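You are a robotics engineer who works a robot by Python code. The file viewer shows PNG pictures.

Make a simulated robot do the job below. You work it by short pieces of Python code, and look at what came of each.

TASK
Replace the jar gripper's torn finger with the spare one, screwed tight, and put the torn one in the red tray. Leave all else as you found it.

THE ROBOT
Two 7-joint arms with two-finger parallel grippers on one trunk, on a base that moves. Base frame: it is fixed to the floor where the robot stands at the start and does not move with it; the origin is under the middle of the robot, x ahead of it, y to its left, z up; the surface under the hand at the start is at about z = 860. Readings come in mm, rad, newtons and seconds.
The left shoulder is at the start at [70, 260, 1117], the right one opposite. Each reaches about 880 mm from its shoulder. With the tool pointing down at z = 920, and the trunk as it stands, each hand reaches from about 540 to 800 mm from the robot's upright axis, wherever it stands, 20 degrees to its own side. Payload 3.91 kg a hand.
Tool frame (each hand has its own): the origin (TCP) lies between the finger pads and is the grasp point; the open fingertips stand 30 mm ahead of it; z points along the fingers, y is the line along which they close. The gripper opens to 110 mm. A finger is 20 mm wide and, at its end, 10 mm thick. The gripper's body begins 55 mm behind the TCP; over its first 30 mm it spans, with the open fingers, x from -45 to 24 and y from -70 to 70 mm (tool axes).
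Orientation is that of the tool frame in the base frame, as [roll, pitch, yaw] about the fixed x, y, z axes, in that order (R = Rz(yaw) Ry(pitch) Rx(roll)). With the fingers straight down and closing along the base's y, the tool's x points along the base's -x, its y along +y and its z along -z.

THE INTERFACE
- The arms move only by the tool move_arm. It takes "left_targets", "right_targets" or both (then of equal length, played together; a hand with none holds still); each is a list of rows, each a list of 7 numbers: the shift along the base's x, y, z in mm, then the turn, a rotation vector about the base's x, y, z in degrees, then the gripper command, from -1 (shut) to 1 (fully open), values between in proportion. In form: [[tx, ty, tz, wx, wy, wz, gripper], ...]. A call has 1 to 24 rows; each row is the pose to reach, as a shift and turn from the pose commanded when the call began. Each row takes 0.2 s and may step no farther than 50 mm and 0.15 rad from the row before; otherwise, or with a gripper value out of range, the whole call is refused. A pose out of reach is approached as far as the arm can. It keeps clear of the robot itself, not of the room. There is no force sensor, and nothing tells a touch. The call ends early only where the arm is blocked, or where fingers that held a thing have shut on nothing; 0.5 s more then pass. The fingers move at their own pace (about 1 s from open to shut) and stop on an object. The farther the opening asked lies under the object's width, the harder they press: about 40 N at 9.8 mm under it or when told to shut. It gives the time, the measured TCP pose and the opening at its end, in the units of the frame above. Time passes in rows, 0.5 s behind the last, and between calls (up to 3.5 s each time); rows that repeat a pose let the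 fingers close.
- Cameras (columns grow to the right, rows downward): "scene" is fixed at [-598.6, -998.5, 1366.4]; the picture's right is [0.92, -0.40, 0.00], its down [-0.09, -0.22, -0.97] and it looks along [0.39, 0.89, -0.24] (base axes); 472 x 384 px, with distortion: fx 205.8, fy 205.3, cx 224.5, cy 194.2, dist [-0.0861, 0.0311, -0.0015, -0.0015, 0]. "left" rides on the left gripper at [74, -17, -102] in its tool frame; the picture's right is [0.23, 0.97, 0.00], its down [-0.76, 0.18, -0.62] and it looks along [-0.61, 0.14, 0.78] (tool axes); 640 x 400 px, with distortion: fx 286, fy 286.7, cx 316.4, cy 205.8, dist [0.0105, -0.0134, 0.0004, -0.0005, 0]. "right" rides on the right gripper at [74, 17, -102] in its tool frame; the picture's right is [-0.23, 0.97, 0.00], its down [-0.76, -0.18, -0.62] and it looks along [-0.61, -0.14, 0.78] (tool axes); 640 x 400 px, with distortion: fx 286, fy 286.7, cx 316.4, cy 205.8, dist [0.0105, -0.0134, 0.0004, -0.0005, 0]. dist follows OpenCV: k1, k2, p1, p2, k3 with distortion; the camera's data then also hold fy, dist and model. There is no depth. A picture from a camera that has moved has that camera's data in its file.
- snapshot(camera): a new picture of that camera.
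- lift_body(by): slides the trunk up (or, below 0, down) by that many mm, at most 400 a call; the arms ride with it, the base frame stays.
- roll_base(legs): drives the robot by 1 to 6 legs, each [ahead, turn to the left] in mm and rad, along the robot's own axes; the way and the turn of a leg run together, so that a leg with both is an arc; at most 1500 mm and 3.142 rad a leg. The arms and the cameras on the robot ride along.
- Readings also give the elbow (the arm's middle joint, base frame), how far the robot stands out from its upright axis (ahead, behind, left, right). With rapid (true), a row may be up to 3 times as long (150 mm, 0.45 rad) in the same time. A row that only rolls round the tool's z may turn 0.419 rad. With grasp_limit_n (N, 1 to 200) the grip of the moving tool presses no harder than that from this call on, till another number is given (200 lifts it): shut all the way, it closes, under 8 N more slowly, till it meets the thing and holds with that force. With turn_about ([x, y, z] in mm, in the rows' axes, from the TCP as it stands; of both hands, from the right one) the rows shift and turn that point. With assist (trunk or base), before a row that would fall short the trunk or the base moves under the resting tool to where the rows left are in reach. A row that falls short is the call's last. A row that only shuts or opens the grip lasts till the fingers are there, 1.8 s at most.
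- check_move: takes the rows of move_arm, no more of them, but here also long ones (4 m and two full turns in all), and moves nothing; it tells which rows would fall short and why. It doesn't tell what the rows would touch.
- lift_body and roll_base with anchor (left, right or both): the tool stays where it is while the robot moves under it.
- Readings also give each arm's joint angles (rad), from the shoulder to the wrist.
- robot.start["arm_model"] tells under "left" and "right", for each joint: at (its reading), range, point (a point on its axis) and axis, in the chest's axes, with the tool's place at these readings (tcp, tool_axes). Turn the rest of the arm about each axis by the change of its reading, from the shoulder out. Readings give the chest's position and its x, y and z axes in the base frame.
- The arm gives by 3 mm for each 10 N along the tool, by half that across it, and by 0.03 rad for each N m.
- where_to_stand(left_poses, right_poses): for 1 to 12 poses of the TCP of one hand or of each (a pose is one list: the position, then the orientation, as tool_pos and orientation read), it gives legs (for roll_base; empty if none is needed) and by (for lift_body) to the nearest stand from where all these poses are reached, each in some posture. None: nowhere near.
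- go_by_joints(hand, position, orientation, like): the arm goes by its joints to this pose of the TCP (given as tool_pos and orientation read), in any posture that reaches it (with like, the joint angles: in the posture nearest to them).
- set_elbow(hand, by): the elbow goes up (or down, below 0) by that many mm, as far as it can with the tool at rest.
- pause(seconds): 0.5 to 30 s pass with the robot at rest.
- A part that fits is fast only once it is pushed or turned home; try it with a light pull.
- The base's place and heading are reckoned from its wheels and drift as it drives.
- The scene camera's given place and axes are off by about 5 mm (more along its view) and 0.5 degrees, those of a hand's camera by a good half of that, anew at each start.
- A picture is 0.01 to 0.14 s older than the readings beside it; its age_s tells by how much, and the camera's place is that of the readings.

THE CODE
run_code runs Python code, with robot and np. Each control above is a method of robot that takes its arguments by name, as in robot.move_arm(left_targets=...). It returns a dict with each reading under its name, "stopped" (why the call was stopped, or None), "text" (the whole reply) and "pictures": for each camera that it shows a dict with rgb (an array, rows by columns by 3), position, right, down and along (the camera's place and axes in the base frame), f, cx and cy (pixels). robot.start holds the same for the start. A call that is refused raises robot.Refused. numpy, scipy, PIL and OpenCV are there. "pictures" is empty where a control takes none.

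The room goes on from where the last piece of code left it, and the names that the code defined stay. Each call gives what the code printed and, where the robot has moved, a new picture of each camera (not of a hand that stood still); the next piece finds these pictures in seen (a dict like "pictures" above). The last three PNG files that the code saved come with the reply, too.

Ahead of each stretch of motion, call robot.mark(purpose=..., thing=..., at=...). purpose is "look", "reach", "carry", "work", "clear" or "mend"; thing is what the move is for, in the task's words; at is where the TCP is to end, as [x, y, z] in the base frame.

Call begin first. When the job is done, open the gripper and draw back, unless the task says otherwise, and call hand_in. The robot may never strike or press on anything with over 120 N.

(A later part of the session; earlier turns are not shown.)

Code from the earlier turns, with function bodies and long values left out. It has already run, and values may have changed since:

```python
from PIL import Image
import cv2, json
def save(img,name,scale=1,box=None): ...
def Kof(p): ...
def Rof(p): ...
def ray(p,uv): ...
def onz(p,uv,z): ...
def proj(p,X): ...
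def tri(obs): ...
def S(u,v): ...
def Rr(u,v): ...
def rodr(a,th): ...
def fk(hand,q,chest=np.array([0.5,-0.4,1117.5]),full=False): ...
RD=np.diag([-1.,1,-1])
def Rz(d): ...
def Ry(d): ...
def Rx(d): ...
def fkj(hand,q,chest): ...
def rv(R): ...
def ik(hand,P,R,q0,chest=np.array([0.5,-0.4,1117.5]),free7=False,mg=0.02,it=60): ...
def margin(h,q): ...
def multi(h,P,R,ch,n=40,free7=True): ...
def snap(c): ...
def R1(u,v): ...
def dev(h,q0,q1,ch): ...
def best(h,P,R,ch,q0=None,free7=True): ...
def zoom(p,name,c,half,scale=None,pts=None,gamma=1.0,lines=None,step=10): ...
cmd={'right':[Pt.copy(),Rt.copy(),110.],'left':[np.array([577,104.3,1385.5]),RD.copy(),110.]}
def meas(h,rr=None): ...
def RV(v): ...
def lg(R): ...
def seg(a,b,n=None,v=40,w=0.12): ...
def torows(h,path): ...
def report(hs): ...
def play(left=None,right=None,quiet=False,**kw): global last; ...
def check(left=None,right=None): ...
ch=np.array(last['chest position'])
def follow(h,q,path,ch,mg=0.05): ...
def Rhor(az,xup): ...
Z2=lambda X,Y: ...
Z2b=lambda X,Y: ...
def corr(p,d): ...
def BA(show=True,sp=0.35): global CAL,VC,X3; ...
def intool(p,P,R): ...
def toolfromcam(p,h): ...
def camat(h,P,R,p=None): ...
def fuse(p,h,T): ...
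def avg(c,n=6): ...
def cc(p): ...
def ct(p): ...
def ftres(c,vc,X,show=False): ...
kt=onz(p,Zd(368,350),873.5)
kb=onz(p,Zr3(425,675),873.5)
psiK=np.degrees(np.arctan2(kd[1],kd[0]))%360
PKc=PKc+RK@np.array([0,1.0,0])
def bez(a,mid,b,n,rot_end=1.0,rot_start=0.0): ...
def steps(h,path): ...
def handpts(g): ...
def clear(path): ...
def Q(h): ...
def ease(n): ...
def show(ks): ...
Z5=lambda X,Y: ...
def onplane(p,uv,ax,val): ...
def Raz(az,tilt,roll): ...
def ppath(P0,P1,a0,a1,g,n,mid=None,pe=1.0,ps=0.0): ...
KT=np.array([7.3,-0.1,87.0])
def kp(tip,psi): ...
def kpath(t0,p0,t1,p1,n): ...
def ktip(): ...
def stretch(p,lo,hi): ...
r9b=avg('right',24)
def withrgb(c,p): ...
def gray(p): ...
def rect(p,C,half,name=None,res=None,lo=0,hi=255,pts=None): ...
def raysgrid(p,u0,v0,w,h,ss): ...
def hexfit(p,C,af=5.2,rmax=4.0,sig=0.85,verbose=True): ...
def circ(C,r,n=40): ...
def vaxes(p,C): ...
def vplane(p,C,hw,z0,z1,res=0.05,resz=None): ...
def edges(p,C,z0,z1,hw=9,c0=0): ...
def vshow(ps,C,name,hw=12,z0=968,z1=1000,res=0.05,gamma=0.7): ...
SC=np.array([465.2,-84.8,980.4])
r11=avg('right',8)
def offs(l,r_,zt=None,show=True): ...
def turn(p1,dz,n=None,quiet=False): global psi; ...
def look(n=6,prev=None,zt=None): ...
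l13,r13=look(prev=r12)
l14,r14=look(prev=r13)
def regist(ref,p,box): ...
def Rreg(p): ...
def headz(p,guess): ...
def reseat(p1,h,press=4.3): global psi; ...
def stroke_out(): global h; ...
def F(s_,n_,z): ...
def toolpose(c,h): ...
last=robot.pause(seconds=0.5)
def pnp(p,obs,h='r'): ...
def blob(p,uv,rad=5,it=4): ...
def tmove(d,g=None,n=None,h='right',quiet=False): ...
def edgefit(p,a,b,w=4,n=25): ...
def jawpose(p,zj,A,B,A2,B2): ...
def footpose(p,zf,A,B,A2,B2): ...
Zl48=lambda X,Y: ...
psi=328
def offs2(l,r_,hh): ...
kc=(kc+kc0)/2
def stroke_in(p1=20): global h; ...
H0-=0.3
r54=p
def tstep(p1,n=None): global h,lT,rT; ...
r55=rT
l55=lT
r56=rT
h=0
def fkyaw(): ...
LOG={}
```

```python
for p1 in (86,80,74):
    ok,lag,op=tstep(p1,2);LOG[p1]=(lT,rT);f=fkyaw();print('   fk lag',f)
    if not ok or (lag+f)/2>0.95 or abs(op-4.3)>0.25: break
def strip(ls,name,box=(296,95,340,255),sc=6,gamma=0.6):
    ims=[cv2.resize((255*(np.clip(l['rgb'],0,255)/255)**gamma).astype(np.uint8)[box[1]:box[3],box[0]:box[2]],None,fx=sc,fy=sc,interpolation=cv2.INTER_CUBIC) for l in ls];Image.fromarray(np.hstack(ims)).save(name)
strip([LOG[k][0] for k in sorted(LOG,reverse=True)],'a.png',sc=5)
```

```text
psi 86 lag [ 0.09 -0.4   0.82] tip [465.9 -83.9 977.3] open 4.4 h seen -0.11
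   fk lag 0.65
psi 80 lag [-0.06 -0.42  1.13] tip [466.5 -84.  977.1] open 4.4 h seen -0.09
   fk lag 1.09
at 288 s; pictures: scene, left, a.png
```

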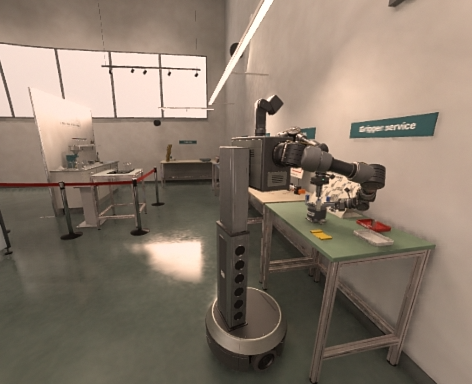

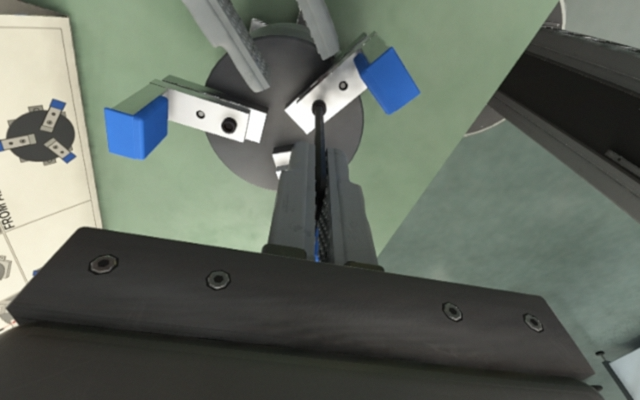

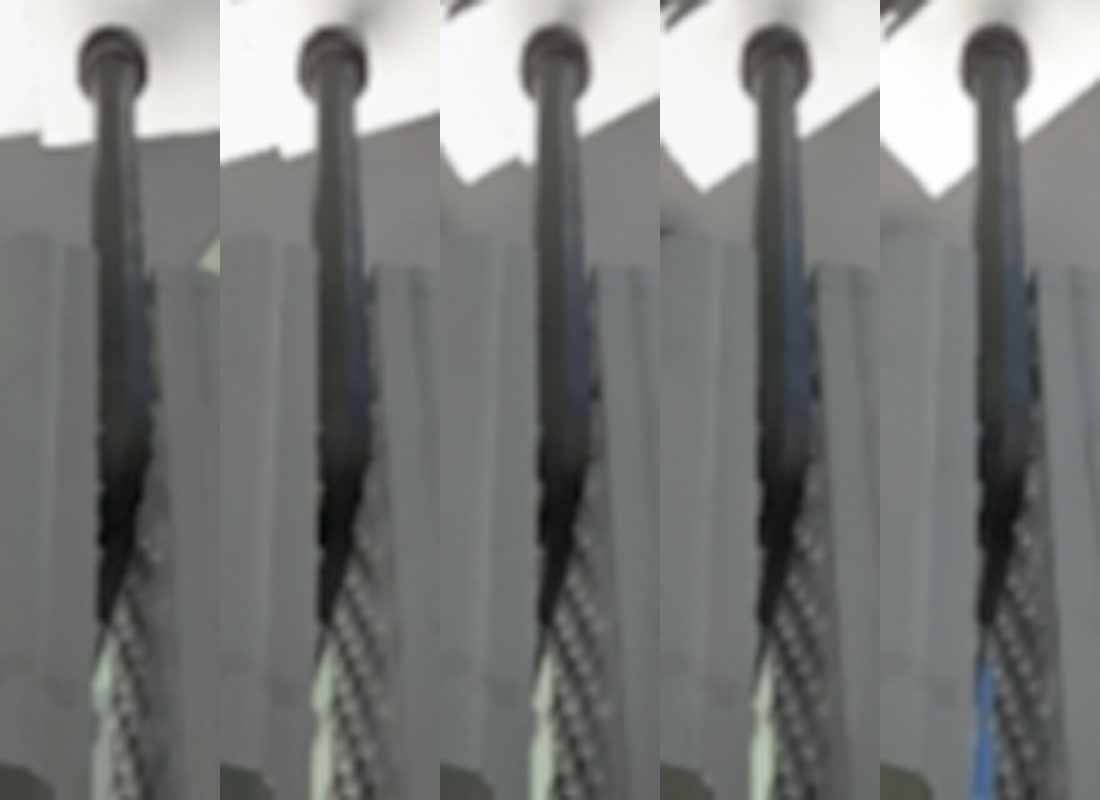

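```python
prev=1.11
for p1 in (75,70):
    ok,lag,op=tstep(p1,2);LOG[p1]=(lT,rT);f=fkyaw();print('   fk lag',f)
    if not ok or (lag+f)/2>1.7 or op>4.75 or (lag+f)/2<prev-0.2: break
    prev=(lag+f)/2
strip([LOG[k][0] for k in sorted(LOG,reverse=True)][-5:],'a.png',sc=5)
```

```text
psi 75 lag [ 0.03 -0.16  1.3 ] tip [465.4 -84.1 977.2] open 4.4 h seen -0.29
   fk lag 1.2
psi 70 lag [ 0.31 -0.35  1.2 ] tip [465.7 -84.2 978.3] open 4.6 h seen -0.05
   fk lag 1.19
at 289 s; pictures: scene, left, a.png
```

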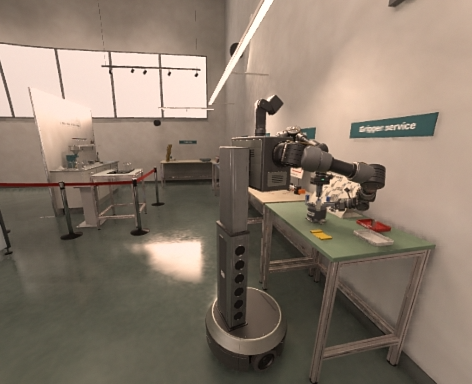

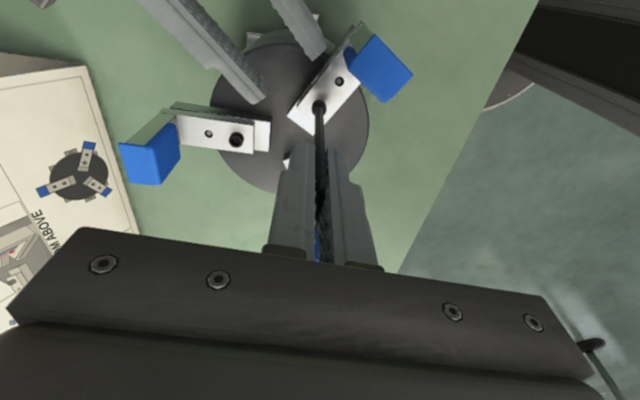

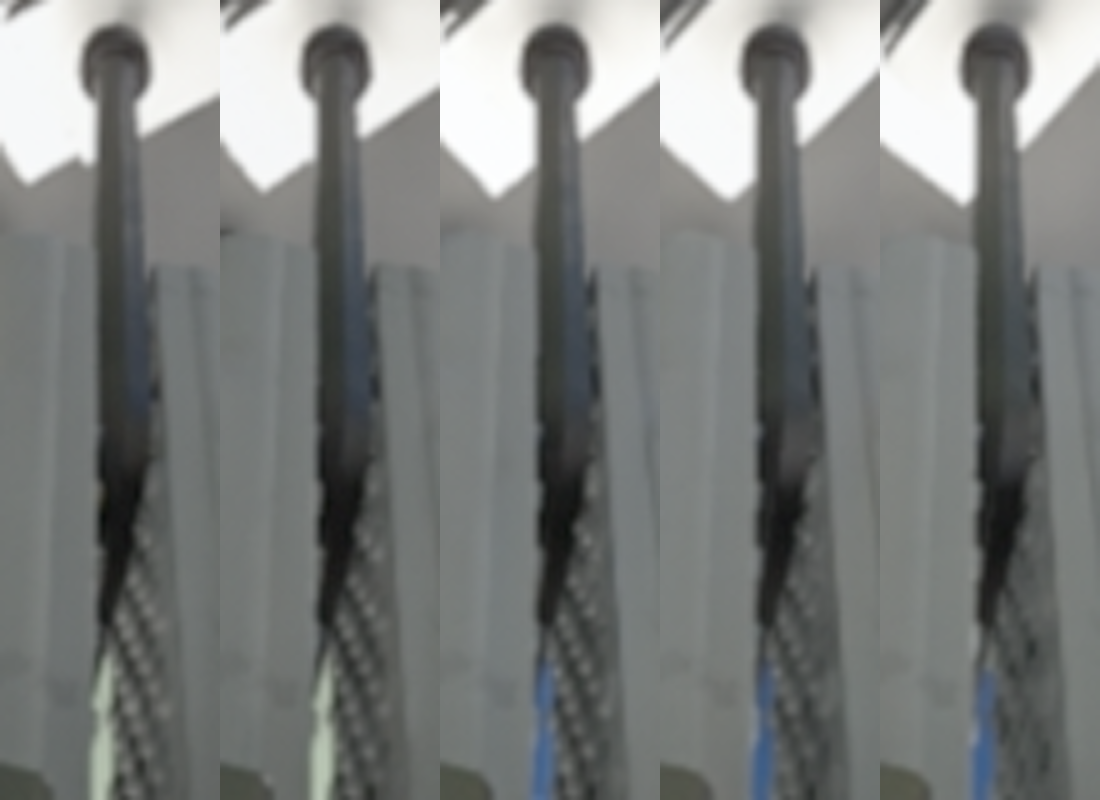

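```python
pl=[kp(kc+[0,0,-4],73),kp(kc+[0,0,-3],76),kp(kc+[0,0,-1],76),kp(kc+[0,0,2],76),kp(kc+[0,0,8],76),kp(kc+[0,0,15],78),kp(kc+[0,0,20],82)];psi=82
robot.mark(purpose="clear",thing="spare finger's screw",at=pl[-1][0].tolist())
play(left=pl)
r57=avg('right',20);l57=avg('left',8)
vshow([Rreg(r9b),Rreg(r57)],SC,'a.png',hw=24,z0=950,z1=1004,res=0.07);zoom(r57,'b.png',(380,130),(210,100),3);zoom(l57,'c.png',(320,130),110)
azH=120;RH2=Raz(azH,0,-180);dH=np.array([np.cos(np.radians(azH)),np.sin(np.radians(azH)),0])
tipH=np.array([465.,-87,1045]);PH2=tipH+[0,0,42]-22.3*dH
pl=kpath(ktip(),psi,tipH,azH+90,19)
pr=seg(cmd['right'],[PH2-40*dH,RH2,26],n=19)
print(steps('left',pl),steps('right',pr));check(pl,pr+seg(pr[-1],[PH2,RH2,26],n=4))
```

```text
left pos [ 465.4  -76.5 1088.9] err [0.198 1.176 0.757] roterr(deg) [-0.076  0.277 -0.263] open 4.6 q [1.95, -0.237, -1.981, 1.52, -1.084, 0.396, -1.51]
t 291.1 chest [1.1, -0.4, 1316.7]
b.png u=170+X/3-.5, v=30+Y/3-.5
c.png u=210+X/4-.5, v=20+Y/4-.5
(np.float64(2.9), np.float64(0.135)) (np.float64(5.4), np.float64(0.013))
every row is in reach
at 291 s; pictures: scene, left, a.png, b.png, c.png
```

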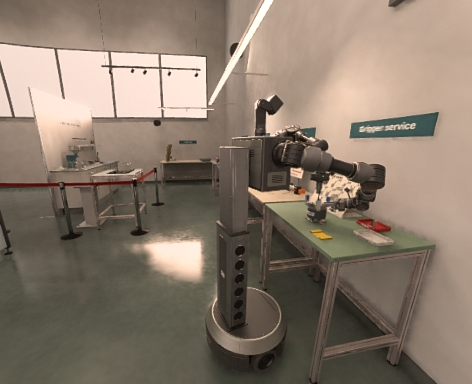

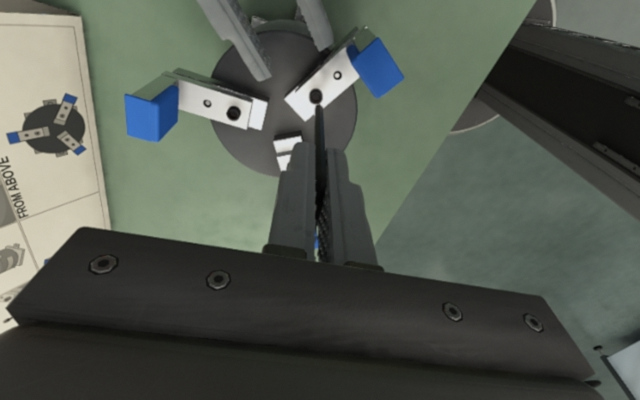

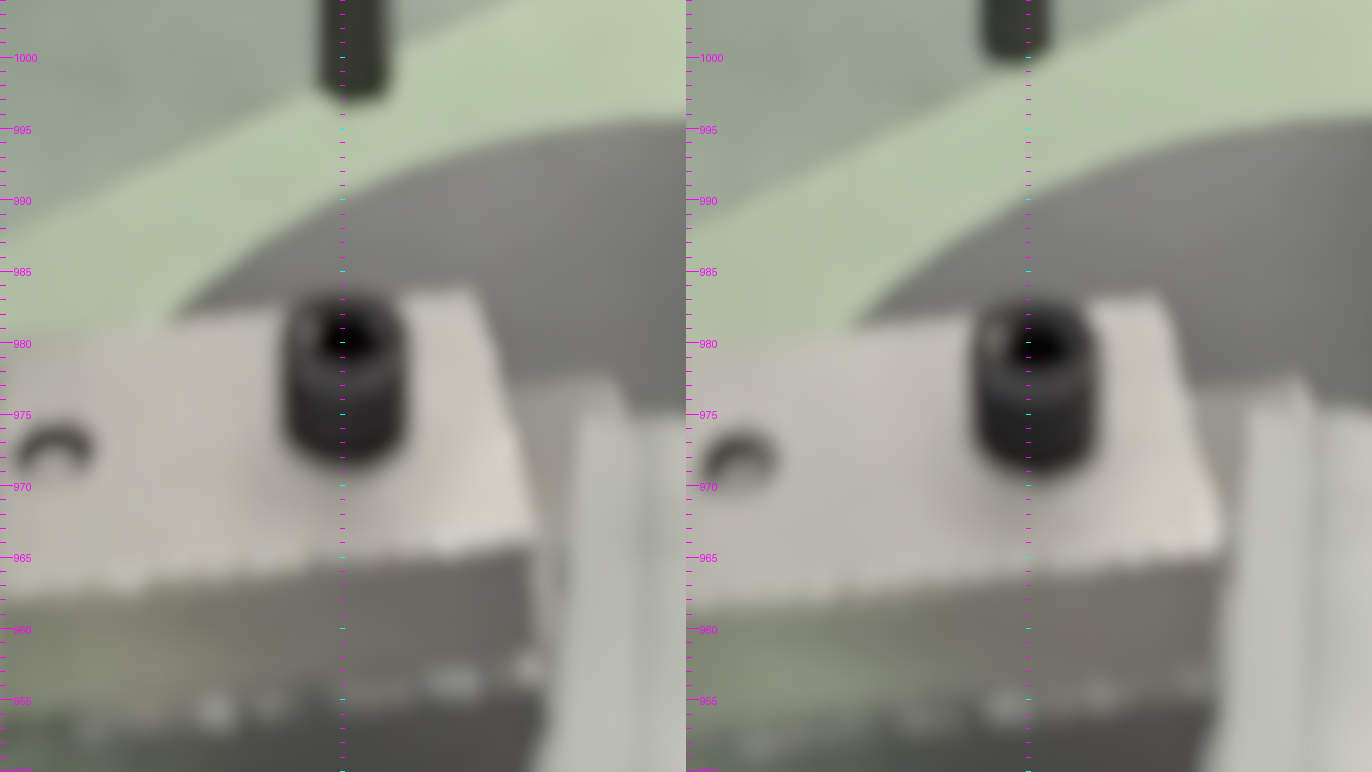

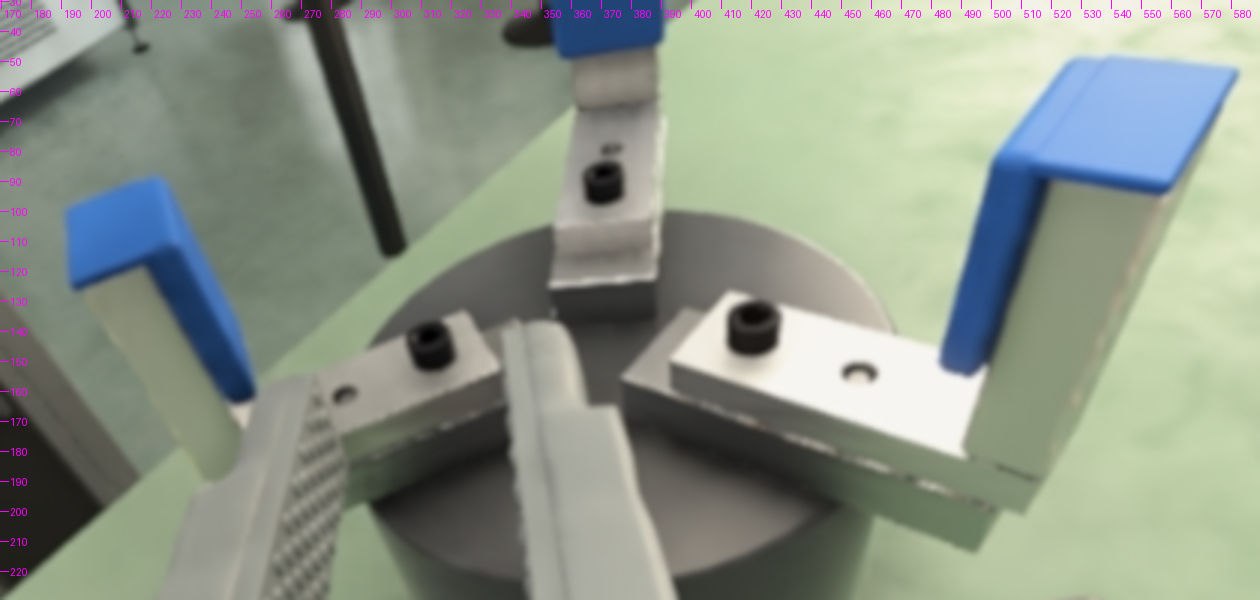

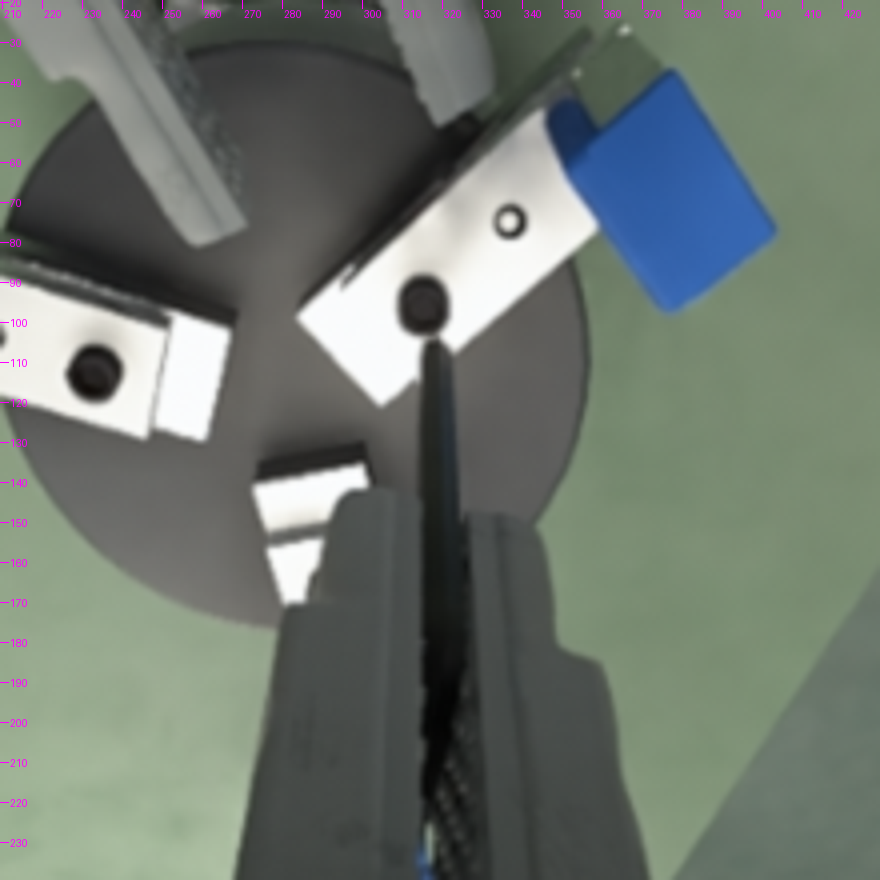

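```python
robot.mark(purpose="carry",thing="hex key back to its rest",at=pl[-1][0].tolist())
play(pl,pr)
r58=avg('right',6);l58=avg('left',6);Zr58=zoom(r58,'a.png',(310,140),110,lines=[proj(cc(r58),[tipH,tipH+[0,0,90]])]);zoom(l58,'b.png',(360,130),120)
print(edges(cc(r58),tipH,1075,1090),vaxes(cc(r58),tipH))
```

```text
left pos [ 458.8  -91.2 1132.2] err [ 0.072 -0.463  0.2  ] roterr(deg) [-0.001 -0.067  0.08 ] open 4.6 q [1.957, -0.239, -1.827, 1.473, -1.255, 0.407, 0.682]
right pos [ 494.5 -140.7 1086.7] err [-1.65   0.253 -0.3  ] roterr(deg) [ 0.188 -0.274 -0.275] open 26.3 q [1.292, 0.672, -1.733, 1.37, -0.337, 1.347, -2.3]
t 295.4 chest [-0.2, -0.2, 1317.4]
a.png u=200+X/4-.5, v=30+Y/4-.5
b.png u=240+X/4-.5, v=10+Y/4-.5
(np.float64(-0.92), np.float64(5.88)) (array([-0.597,  0.802,  0.   ]), array([0.802, 0.597, 0.   ]))
at 295 s; pictures: scene, right, left, a.png, b.png
```

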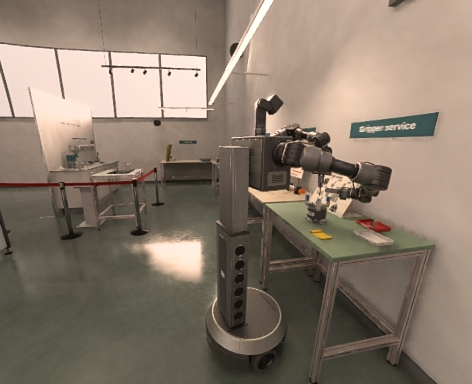

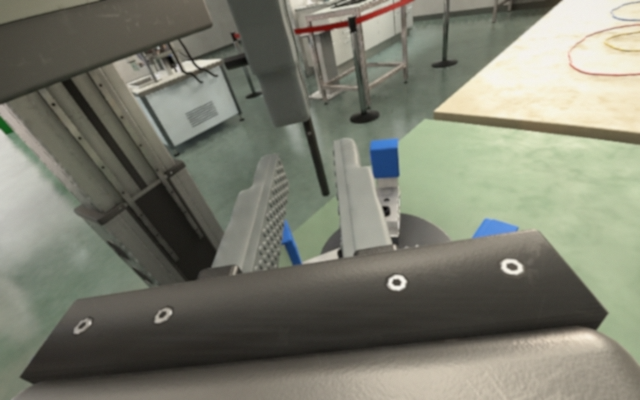

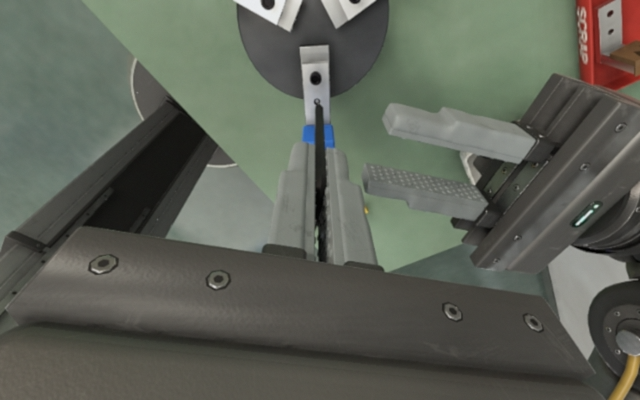

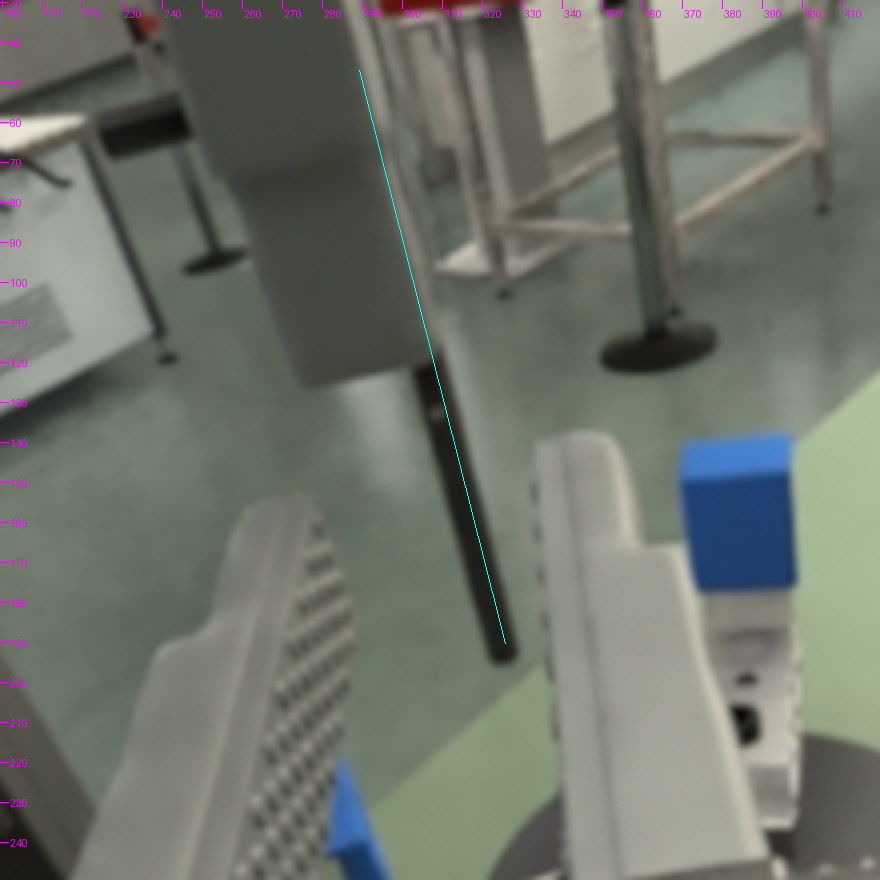

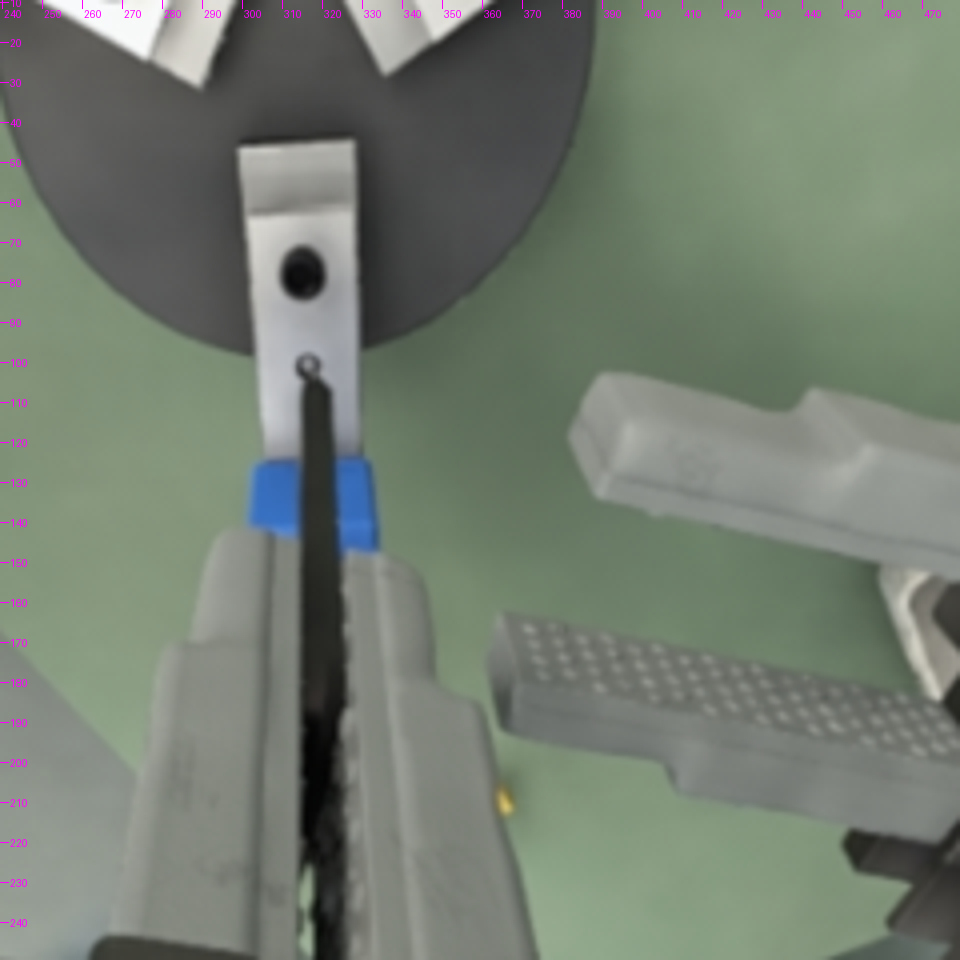

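```python
P,R=r58['T'];Kw=l58['T'][0]+l58['T'][1]@KT;zt=(R.T@(Kw+[0,0,42]-P))[2]
a=onz(ct(r58),Zr58(445,440),zt);b=onz(ct(r58),Zr58(502,652),zt);print(zt,a,b)
PH2=cmd['right'][0]+RH2@np.array([0,a[1],(zt+62.3)/2-22.3])
robot.mark(purpose="reach",thing="hex key",at=PH2.tolist())
ok=play(right=seg(cmd['right'],[PH2,RH2,22],n=4)+[[PH2,RH2,0]])
if ok and 3<last['right_opening']<6.5:
    P,R,_=cmd['left']
    robot.mark(purpose="clear",thing="hex key",at=(P+[0,0,55]).tolist())
    play(left=[[P,R,26]]+seg([P,R,26],[P+[0,0,55],R,40],n=3));report(['right'])
r59=avg('right',6);l59=avg('left',6);Zr59=zoom(r59,'a.png',(290,130),110);Zl59=zoom(l59,'b.png',(340,130),110)
```

```text
61.6540607063872 [-2.281 -0.61  61.654] [-43.031  -0.49   61.654]
right pos [ 476.7 -108.1 1086.4] err [ 0.917 -1.203 -0.6  ] roterr(deg) [ 0.172 -0.214 -0.275] open 4.5 q [1.253, 0.661, -1.688, 1.471, -0.325, 1.229, -2.269]
t 297.2 chest [0.0, -0.0, 1317.4]
left pos [ 459.3  -90.6 1186.3] err [ 0.572  0.137 -0.7  ] roterr(deg) [-0.058  0.033  0.08 ] open 40.5 q [2.101, -0.237, -1.838, 1.457, -1.229, 0.557, 0.675]
t 299.5 chest [0.5, -0.7, 1317.5]
right pos [ 476.6 -108.1 1086.4] err [ 0.817 -1.203 -0.6  ] roterr(deg) [ 0.224 -0.319 -0.103] open 4.5 q [1.255, 0.663, -1.686, 1.475, -0.326, 1.227, -2.267]
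a.png u=180+X/4-.5, v=20+Y/4-.5
b.png u=230+X/4-.5, v=20+Y/4-.5
at 299 s; pictures: scene, right, left, a.png, b.png
```

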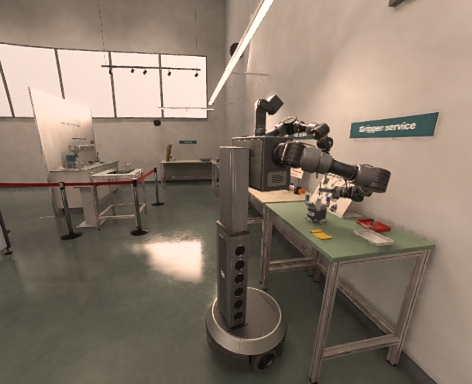

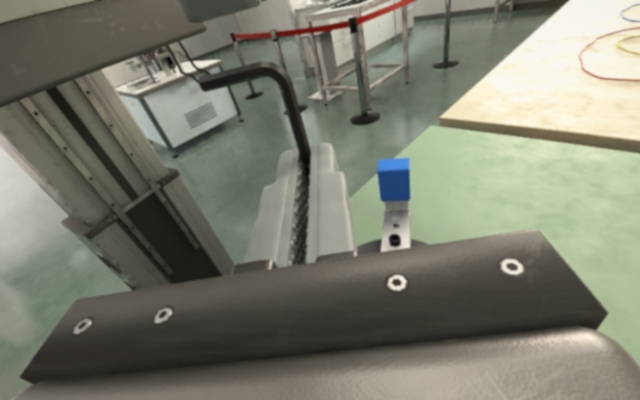

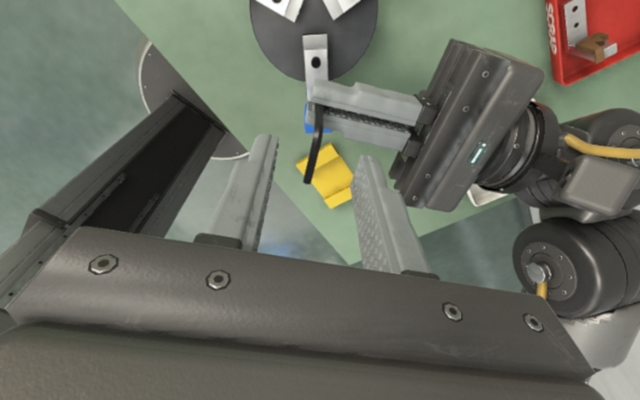

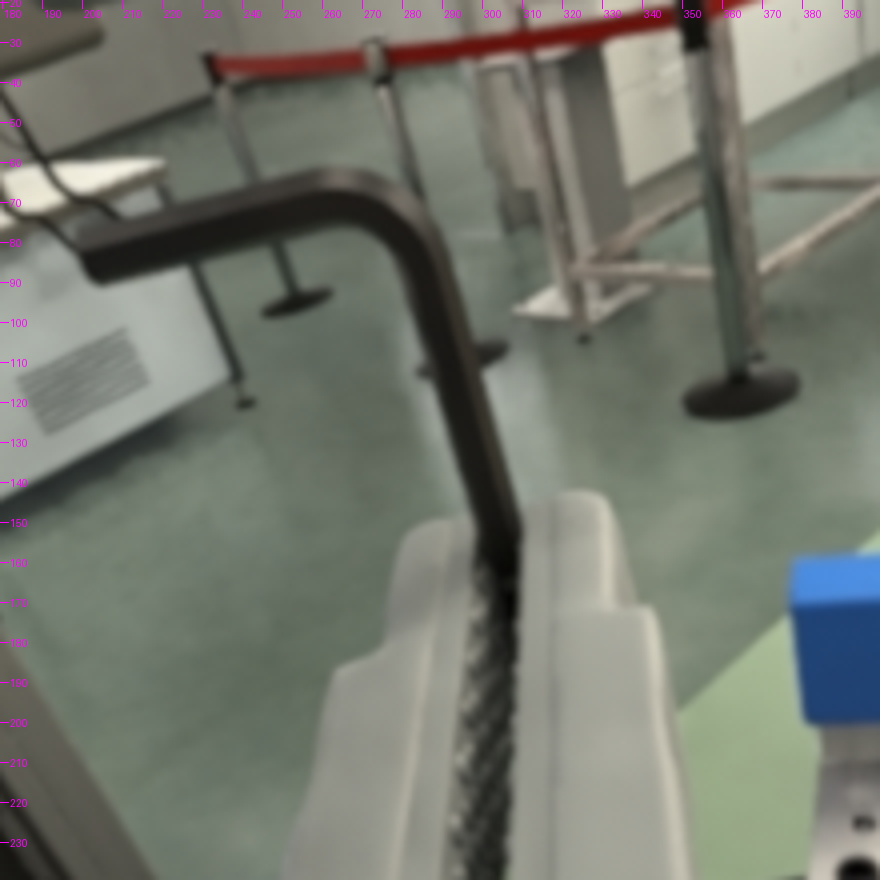

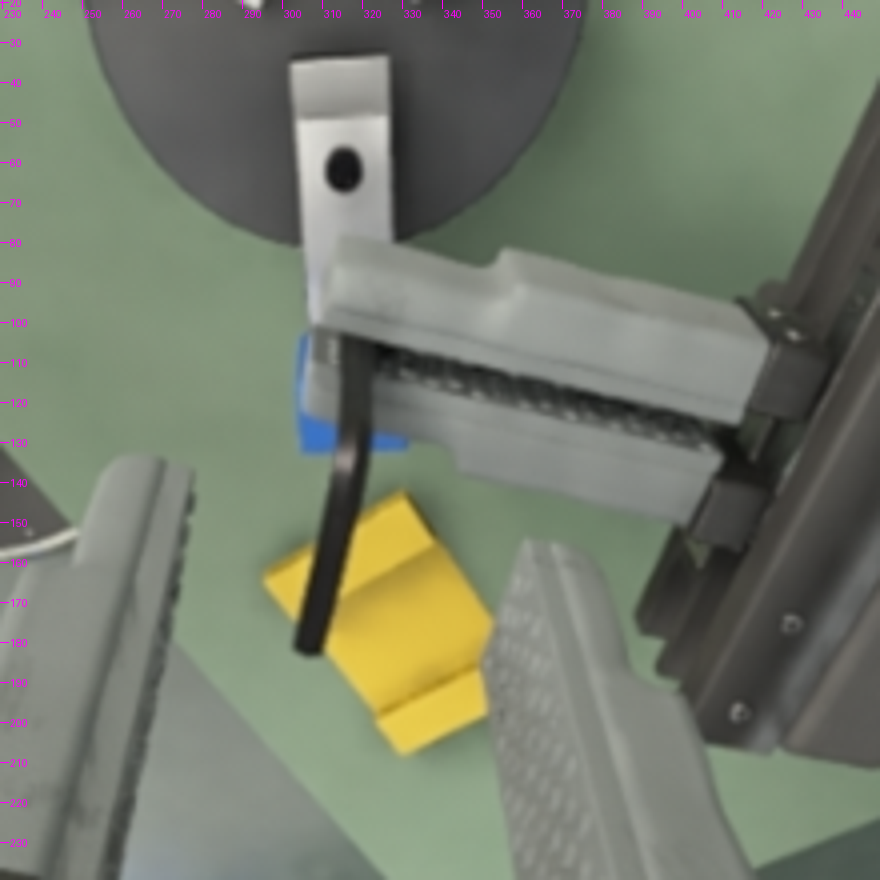

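```python
X,e=tri([(cc(r59),Zr59(90,257)),(cc(l59),Zl59(307,650))]);print(r59['T'][1].T@(X-r59['T'][0]),e)
RK2=Rz(psiK-180)@RD;PK2=PKc+[0,0,45]
pr=ppath(cmd['right'][0],PK2,(120,0,-180),(120,90,120-(psiK-180)),0,34,mid=[(470,-220,1110),(345,-265,1080)])
pl=bez(cmd['left'],[cmd['left'][0]+[0,20,70]],[(490,80,1260),cmd['left'][1],110],10)
print(steps('right',pr),clear(pr),follow('right',Q('right'),pr,ch),np.abs(pr[-1][1]-RK2).max())
if 'every row' in check(pl,pr) and clear(pr)>25:
    robot.mark(purpose="carry",thing="hex key back to its rest",at=PKc.tolist())
    play(pl,pr)
    r60=avg('right',6);Zr60=zoom(r60,'a.png',(290,130),125,pts=proj(cc(r60),[X3[k] for k in 'ABCDEFGH']))
```

```text
[ 49.242 -33.525  24.066] [array([-0.37, -0.11]), array([-0.01, -0.23])]
(np.float64(10.2), np.float64(0.143)) 14.2 (array([ 1.4  ,  0.618, -1.902,  2.434, -1.391, -0.416,  2.05 ]), np.float64(0.0)) 3.608224830031759e-16
every row is in reach
at 299 s; pictures: scene
```

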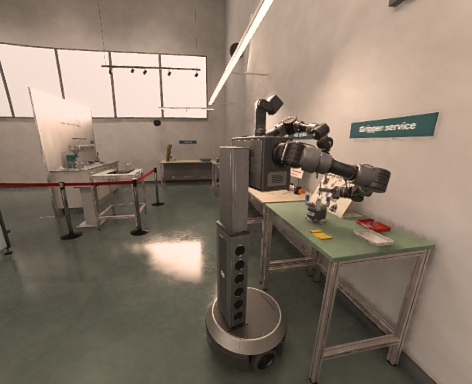

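```python
pr=ppath(cmd['right'][0],PK2,(120,0,-180),(120,90,120-(psiK-180)),0,34,mid=[(490,-250,1140),(345,-275,1100)])
cl=[clear([p]) for p in pr];print(steps('right',pr),np.array(cl),follow('right',Q('right'),pr,ch))
if 'every row' in check(pl,pr) and min(cl[3:])>25:
    robot.mark(purpose="carry",thing="hex key back to its rest",at=PKc.tolist())
    play(pl,pr)
    r60=avg('right',6);Zr60=zoom(r60,'a.png',(290,130),125,pts=proj(cc(r60),[X3[k] for k in 'ABCDEFGH']))
```

```text
(np.float64(11.7), np.float64(0.143)) [ 16.8  23.   31.3  41.5  53.3  56.   56.7  59.2  63.3  68.7  71.1  73.8  77.7  82.5  88.2  92.   94.5  97.7 101.6 106.3 111.5 117.4 118.6 115.7 109.8  99.7
  91.3  85.2  81.5  80.4  80.9  70.7  60.8  51.2] (array([ 1.404,  0.617, -1.908,  2.433, -1.386, -0.416,  2.049]), np.float64(0.0))
every row is in reach
left pos [ 489.9   80.1 1261. ] err [-0.1  0.1  1. ] roterr(deg) [-0.001 -0.067  0.08 ] open 110.1 q [2.278, 0.169, -1.936, 1.726, -1.229, 0.651, 0.492]
right pos [ 315.2 -238.1  940.6] err [-1.623 -0.185 -0.649] roterr(deg) [ 0.13  -0.186  0.208] open 4.5 q [1.534, 0.565, -2.114, 2.436, -1.204, -0.445, 2.039]
t 307.4 chest [0.9, -0.7, 1316.8]
a.png u=165+X/4-.5, v=5+Y/4-.5
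at 307 s; pictures: scene, right, left, a.png
```

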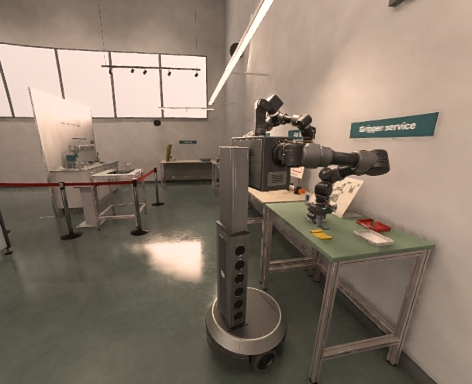

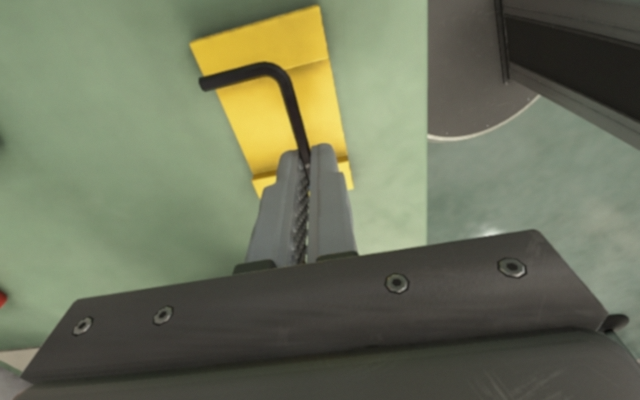

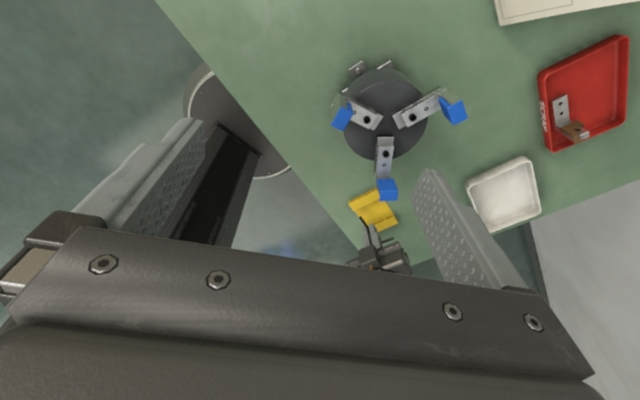

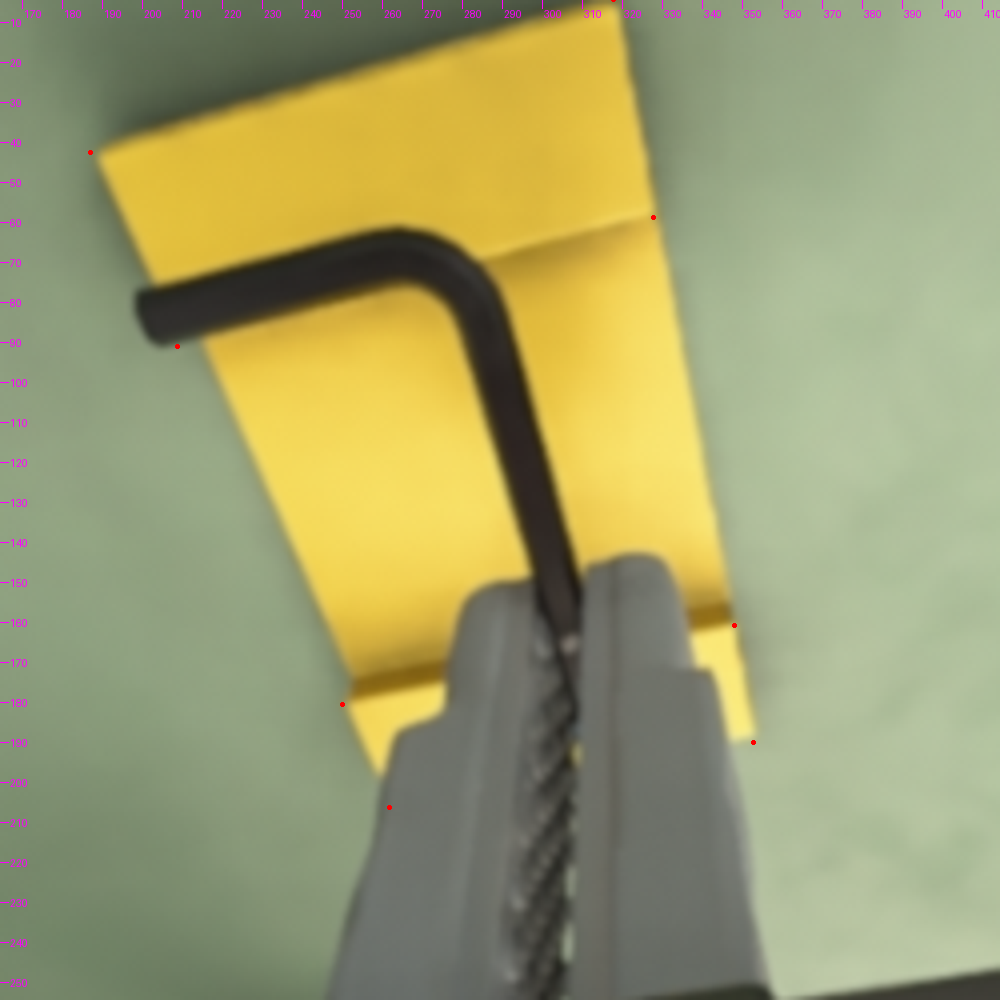

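```python
PD=PKc+[0.6,0,0.3]
ok=play(right=seg(cmd['right'],[PD+[0,0,4],RK2,0],n=3)+[[PD+[0,0,1.5],RK2,0],[PD,RK2,0]])
if ok:
    PE=np.array([390,-290,1130.])
    robot.mark(purpose="clear",thing="hex key",at=PE.tolist())
    pr=[[PD,RK2,22]]+seg([PD,RK2,22],[PD+[0,0,40],RK2,22],n=3);pr+=bez(pr[-1],[PD+[25,-15,130]],[PE,RK2,110],8)
    if 'every row' in check(right=pr): play(right=pr)
r61=avg('right',6);l61=avg('left',8);zoom(r61,'a.png',proj(cc(r61),PKc-[0,0,22])[0],70,pts=proj(cc(r61),[kt,kb]+[X3[k] for k in 'ABCD']));zoom(l61,'b.png',(480,135),(160,115),4)
```

```text
right pos [ 317.  -237.8  896.8] err [-0.423  0.115  0.251] roterr(deg) [-0.148 -0.116  0.094] open 4.5 q [1.414, 0.572, -2.124, 2.318, -1.164, -0.524, 1.922]
t 308.9 chest [1.0, -0.6, 1316.8]
every row is in reach
right pos [ 388.9 -289.3 1131.3] err [-1.1  0.7  1.3] roterr(deg) [ 0.158 -0.075 -0.079] open 109.8 q [2.135, 0.792, -2.023, 2.389, -1.264, 0.239, 1.796]
t 312.0 chest [-1.2, -0.2, 1316.2]
a.png u=320+X/7-.5, v=3+Y/7-.5
b.png u=320+X/4-.5, v=20+Y/4-.5
at 312 s; pictures: scene, right, a.png, b.png
```

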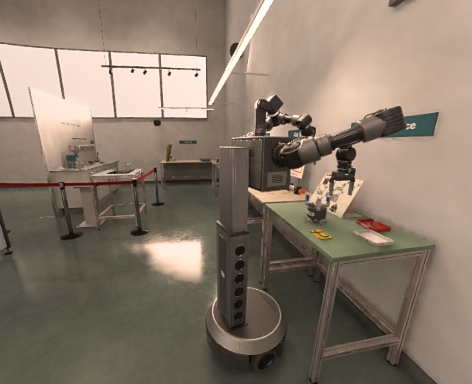

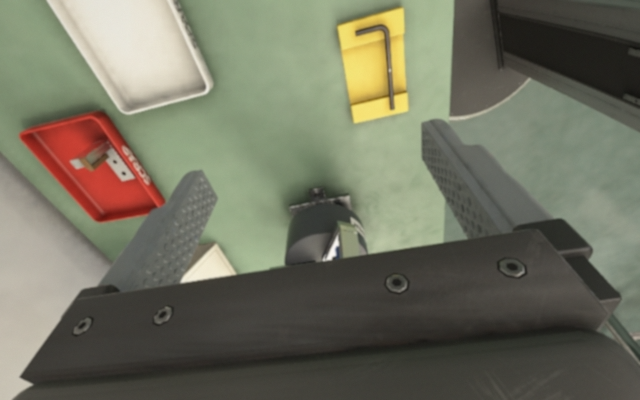

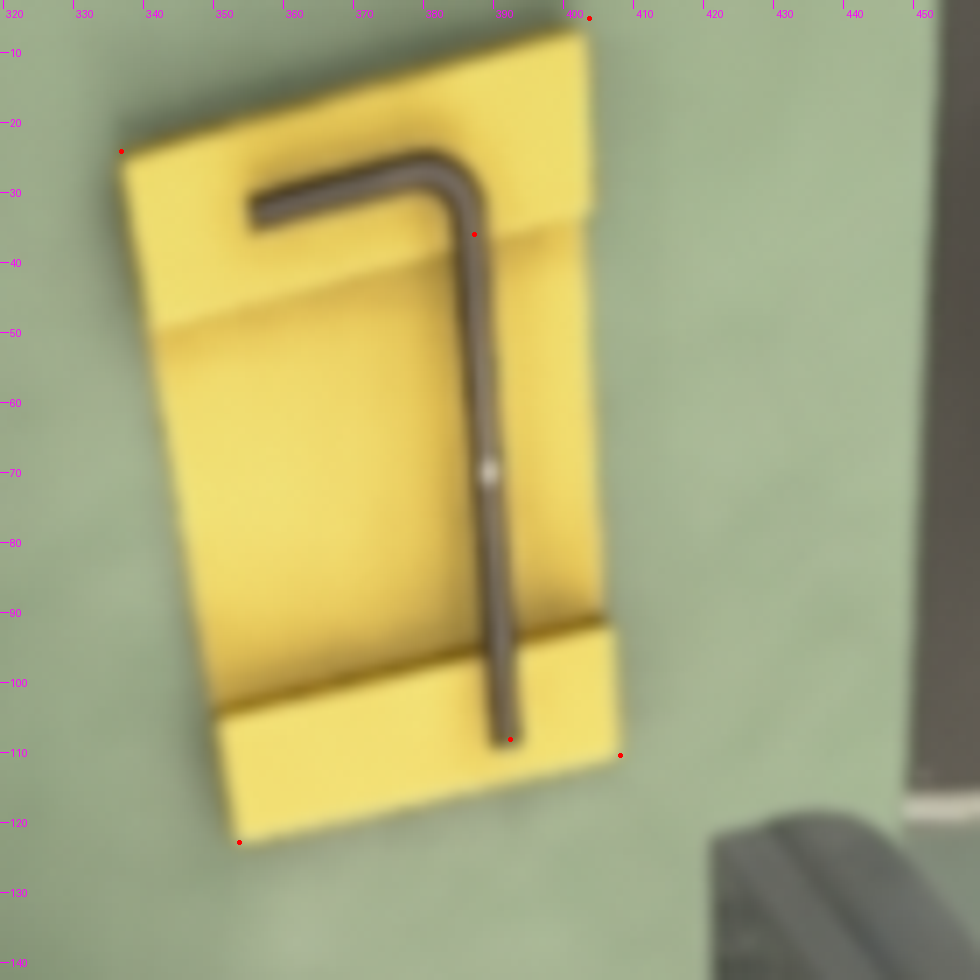

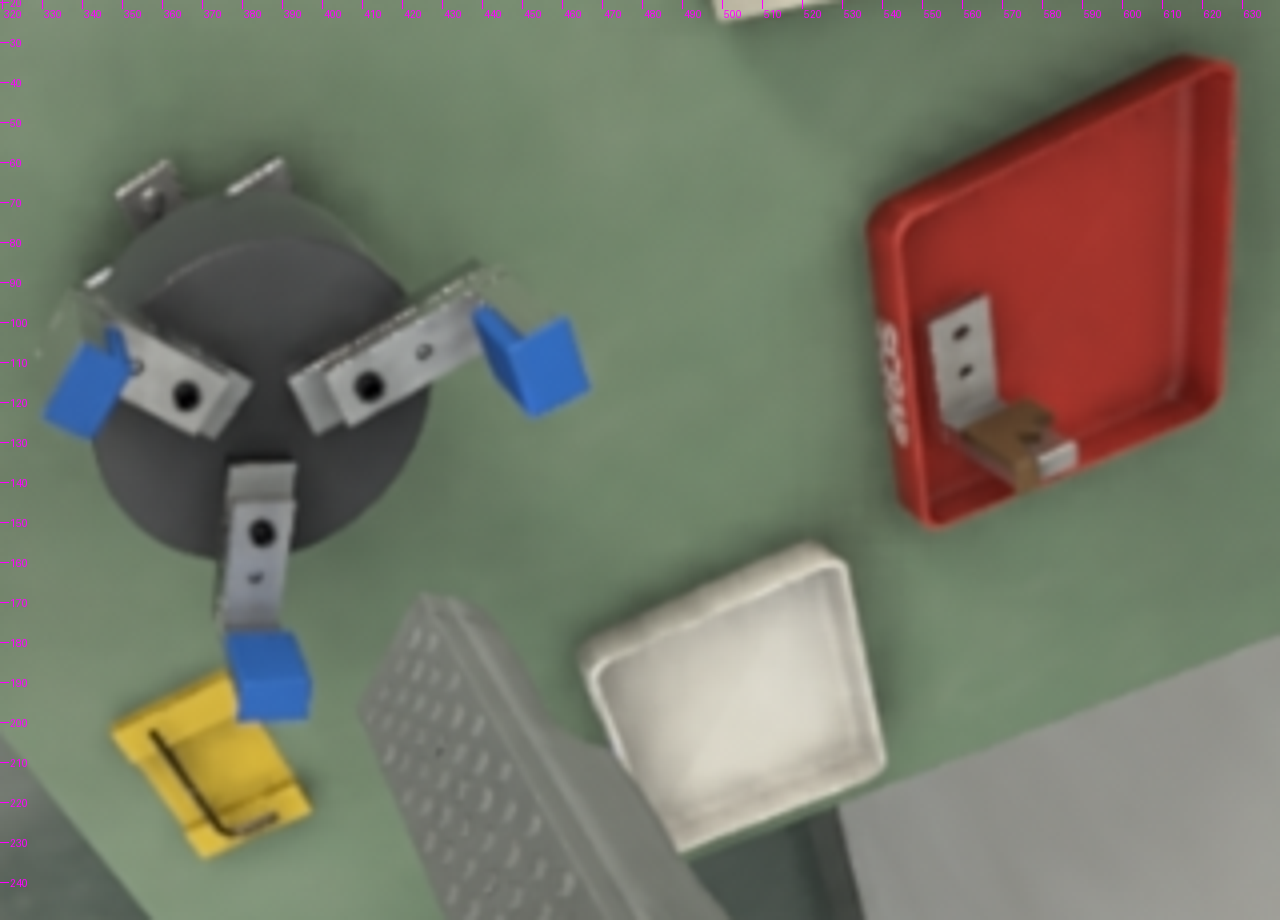

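Request:
hand_in()

```text
Handed in.
```

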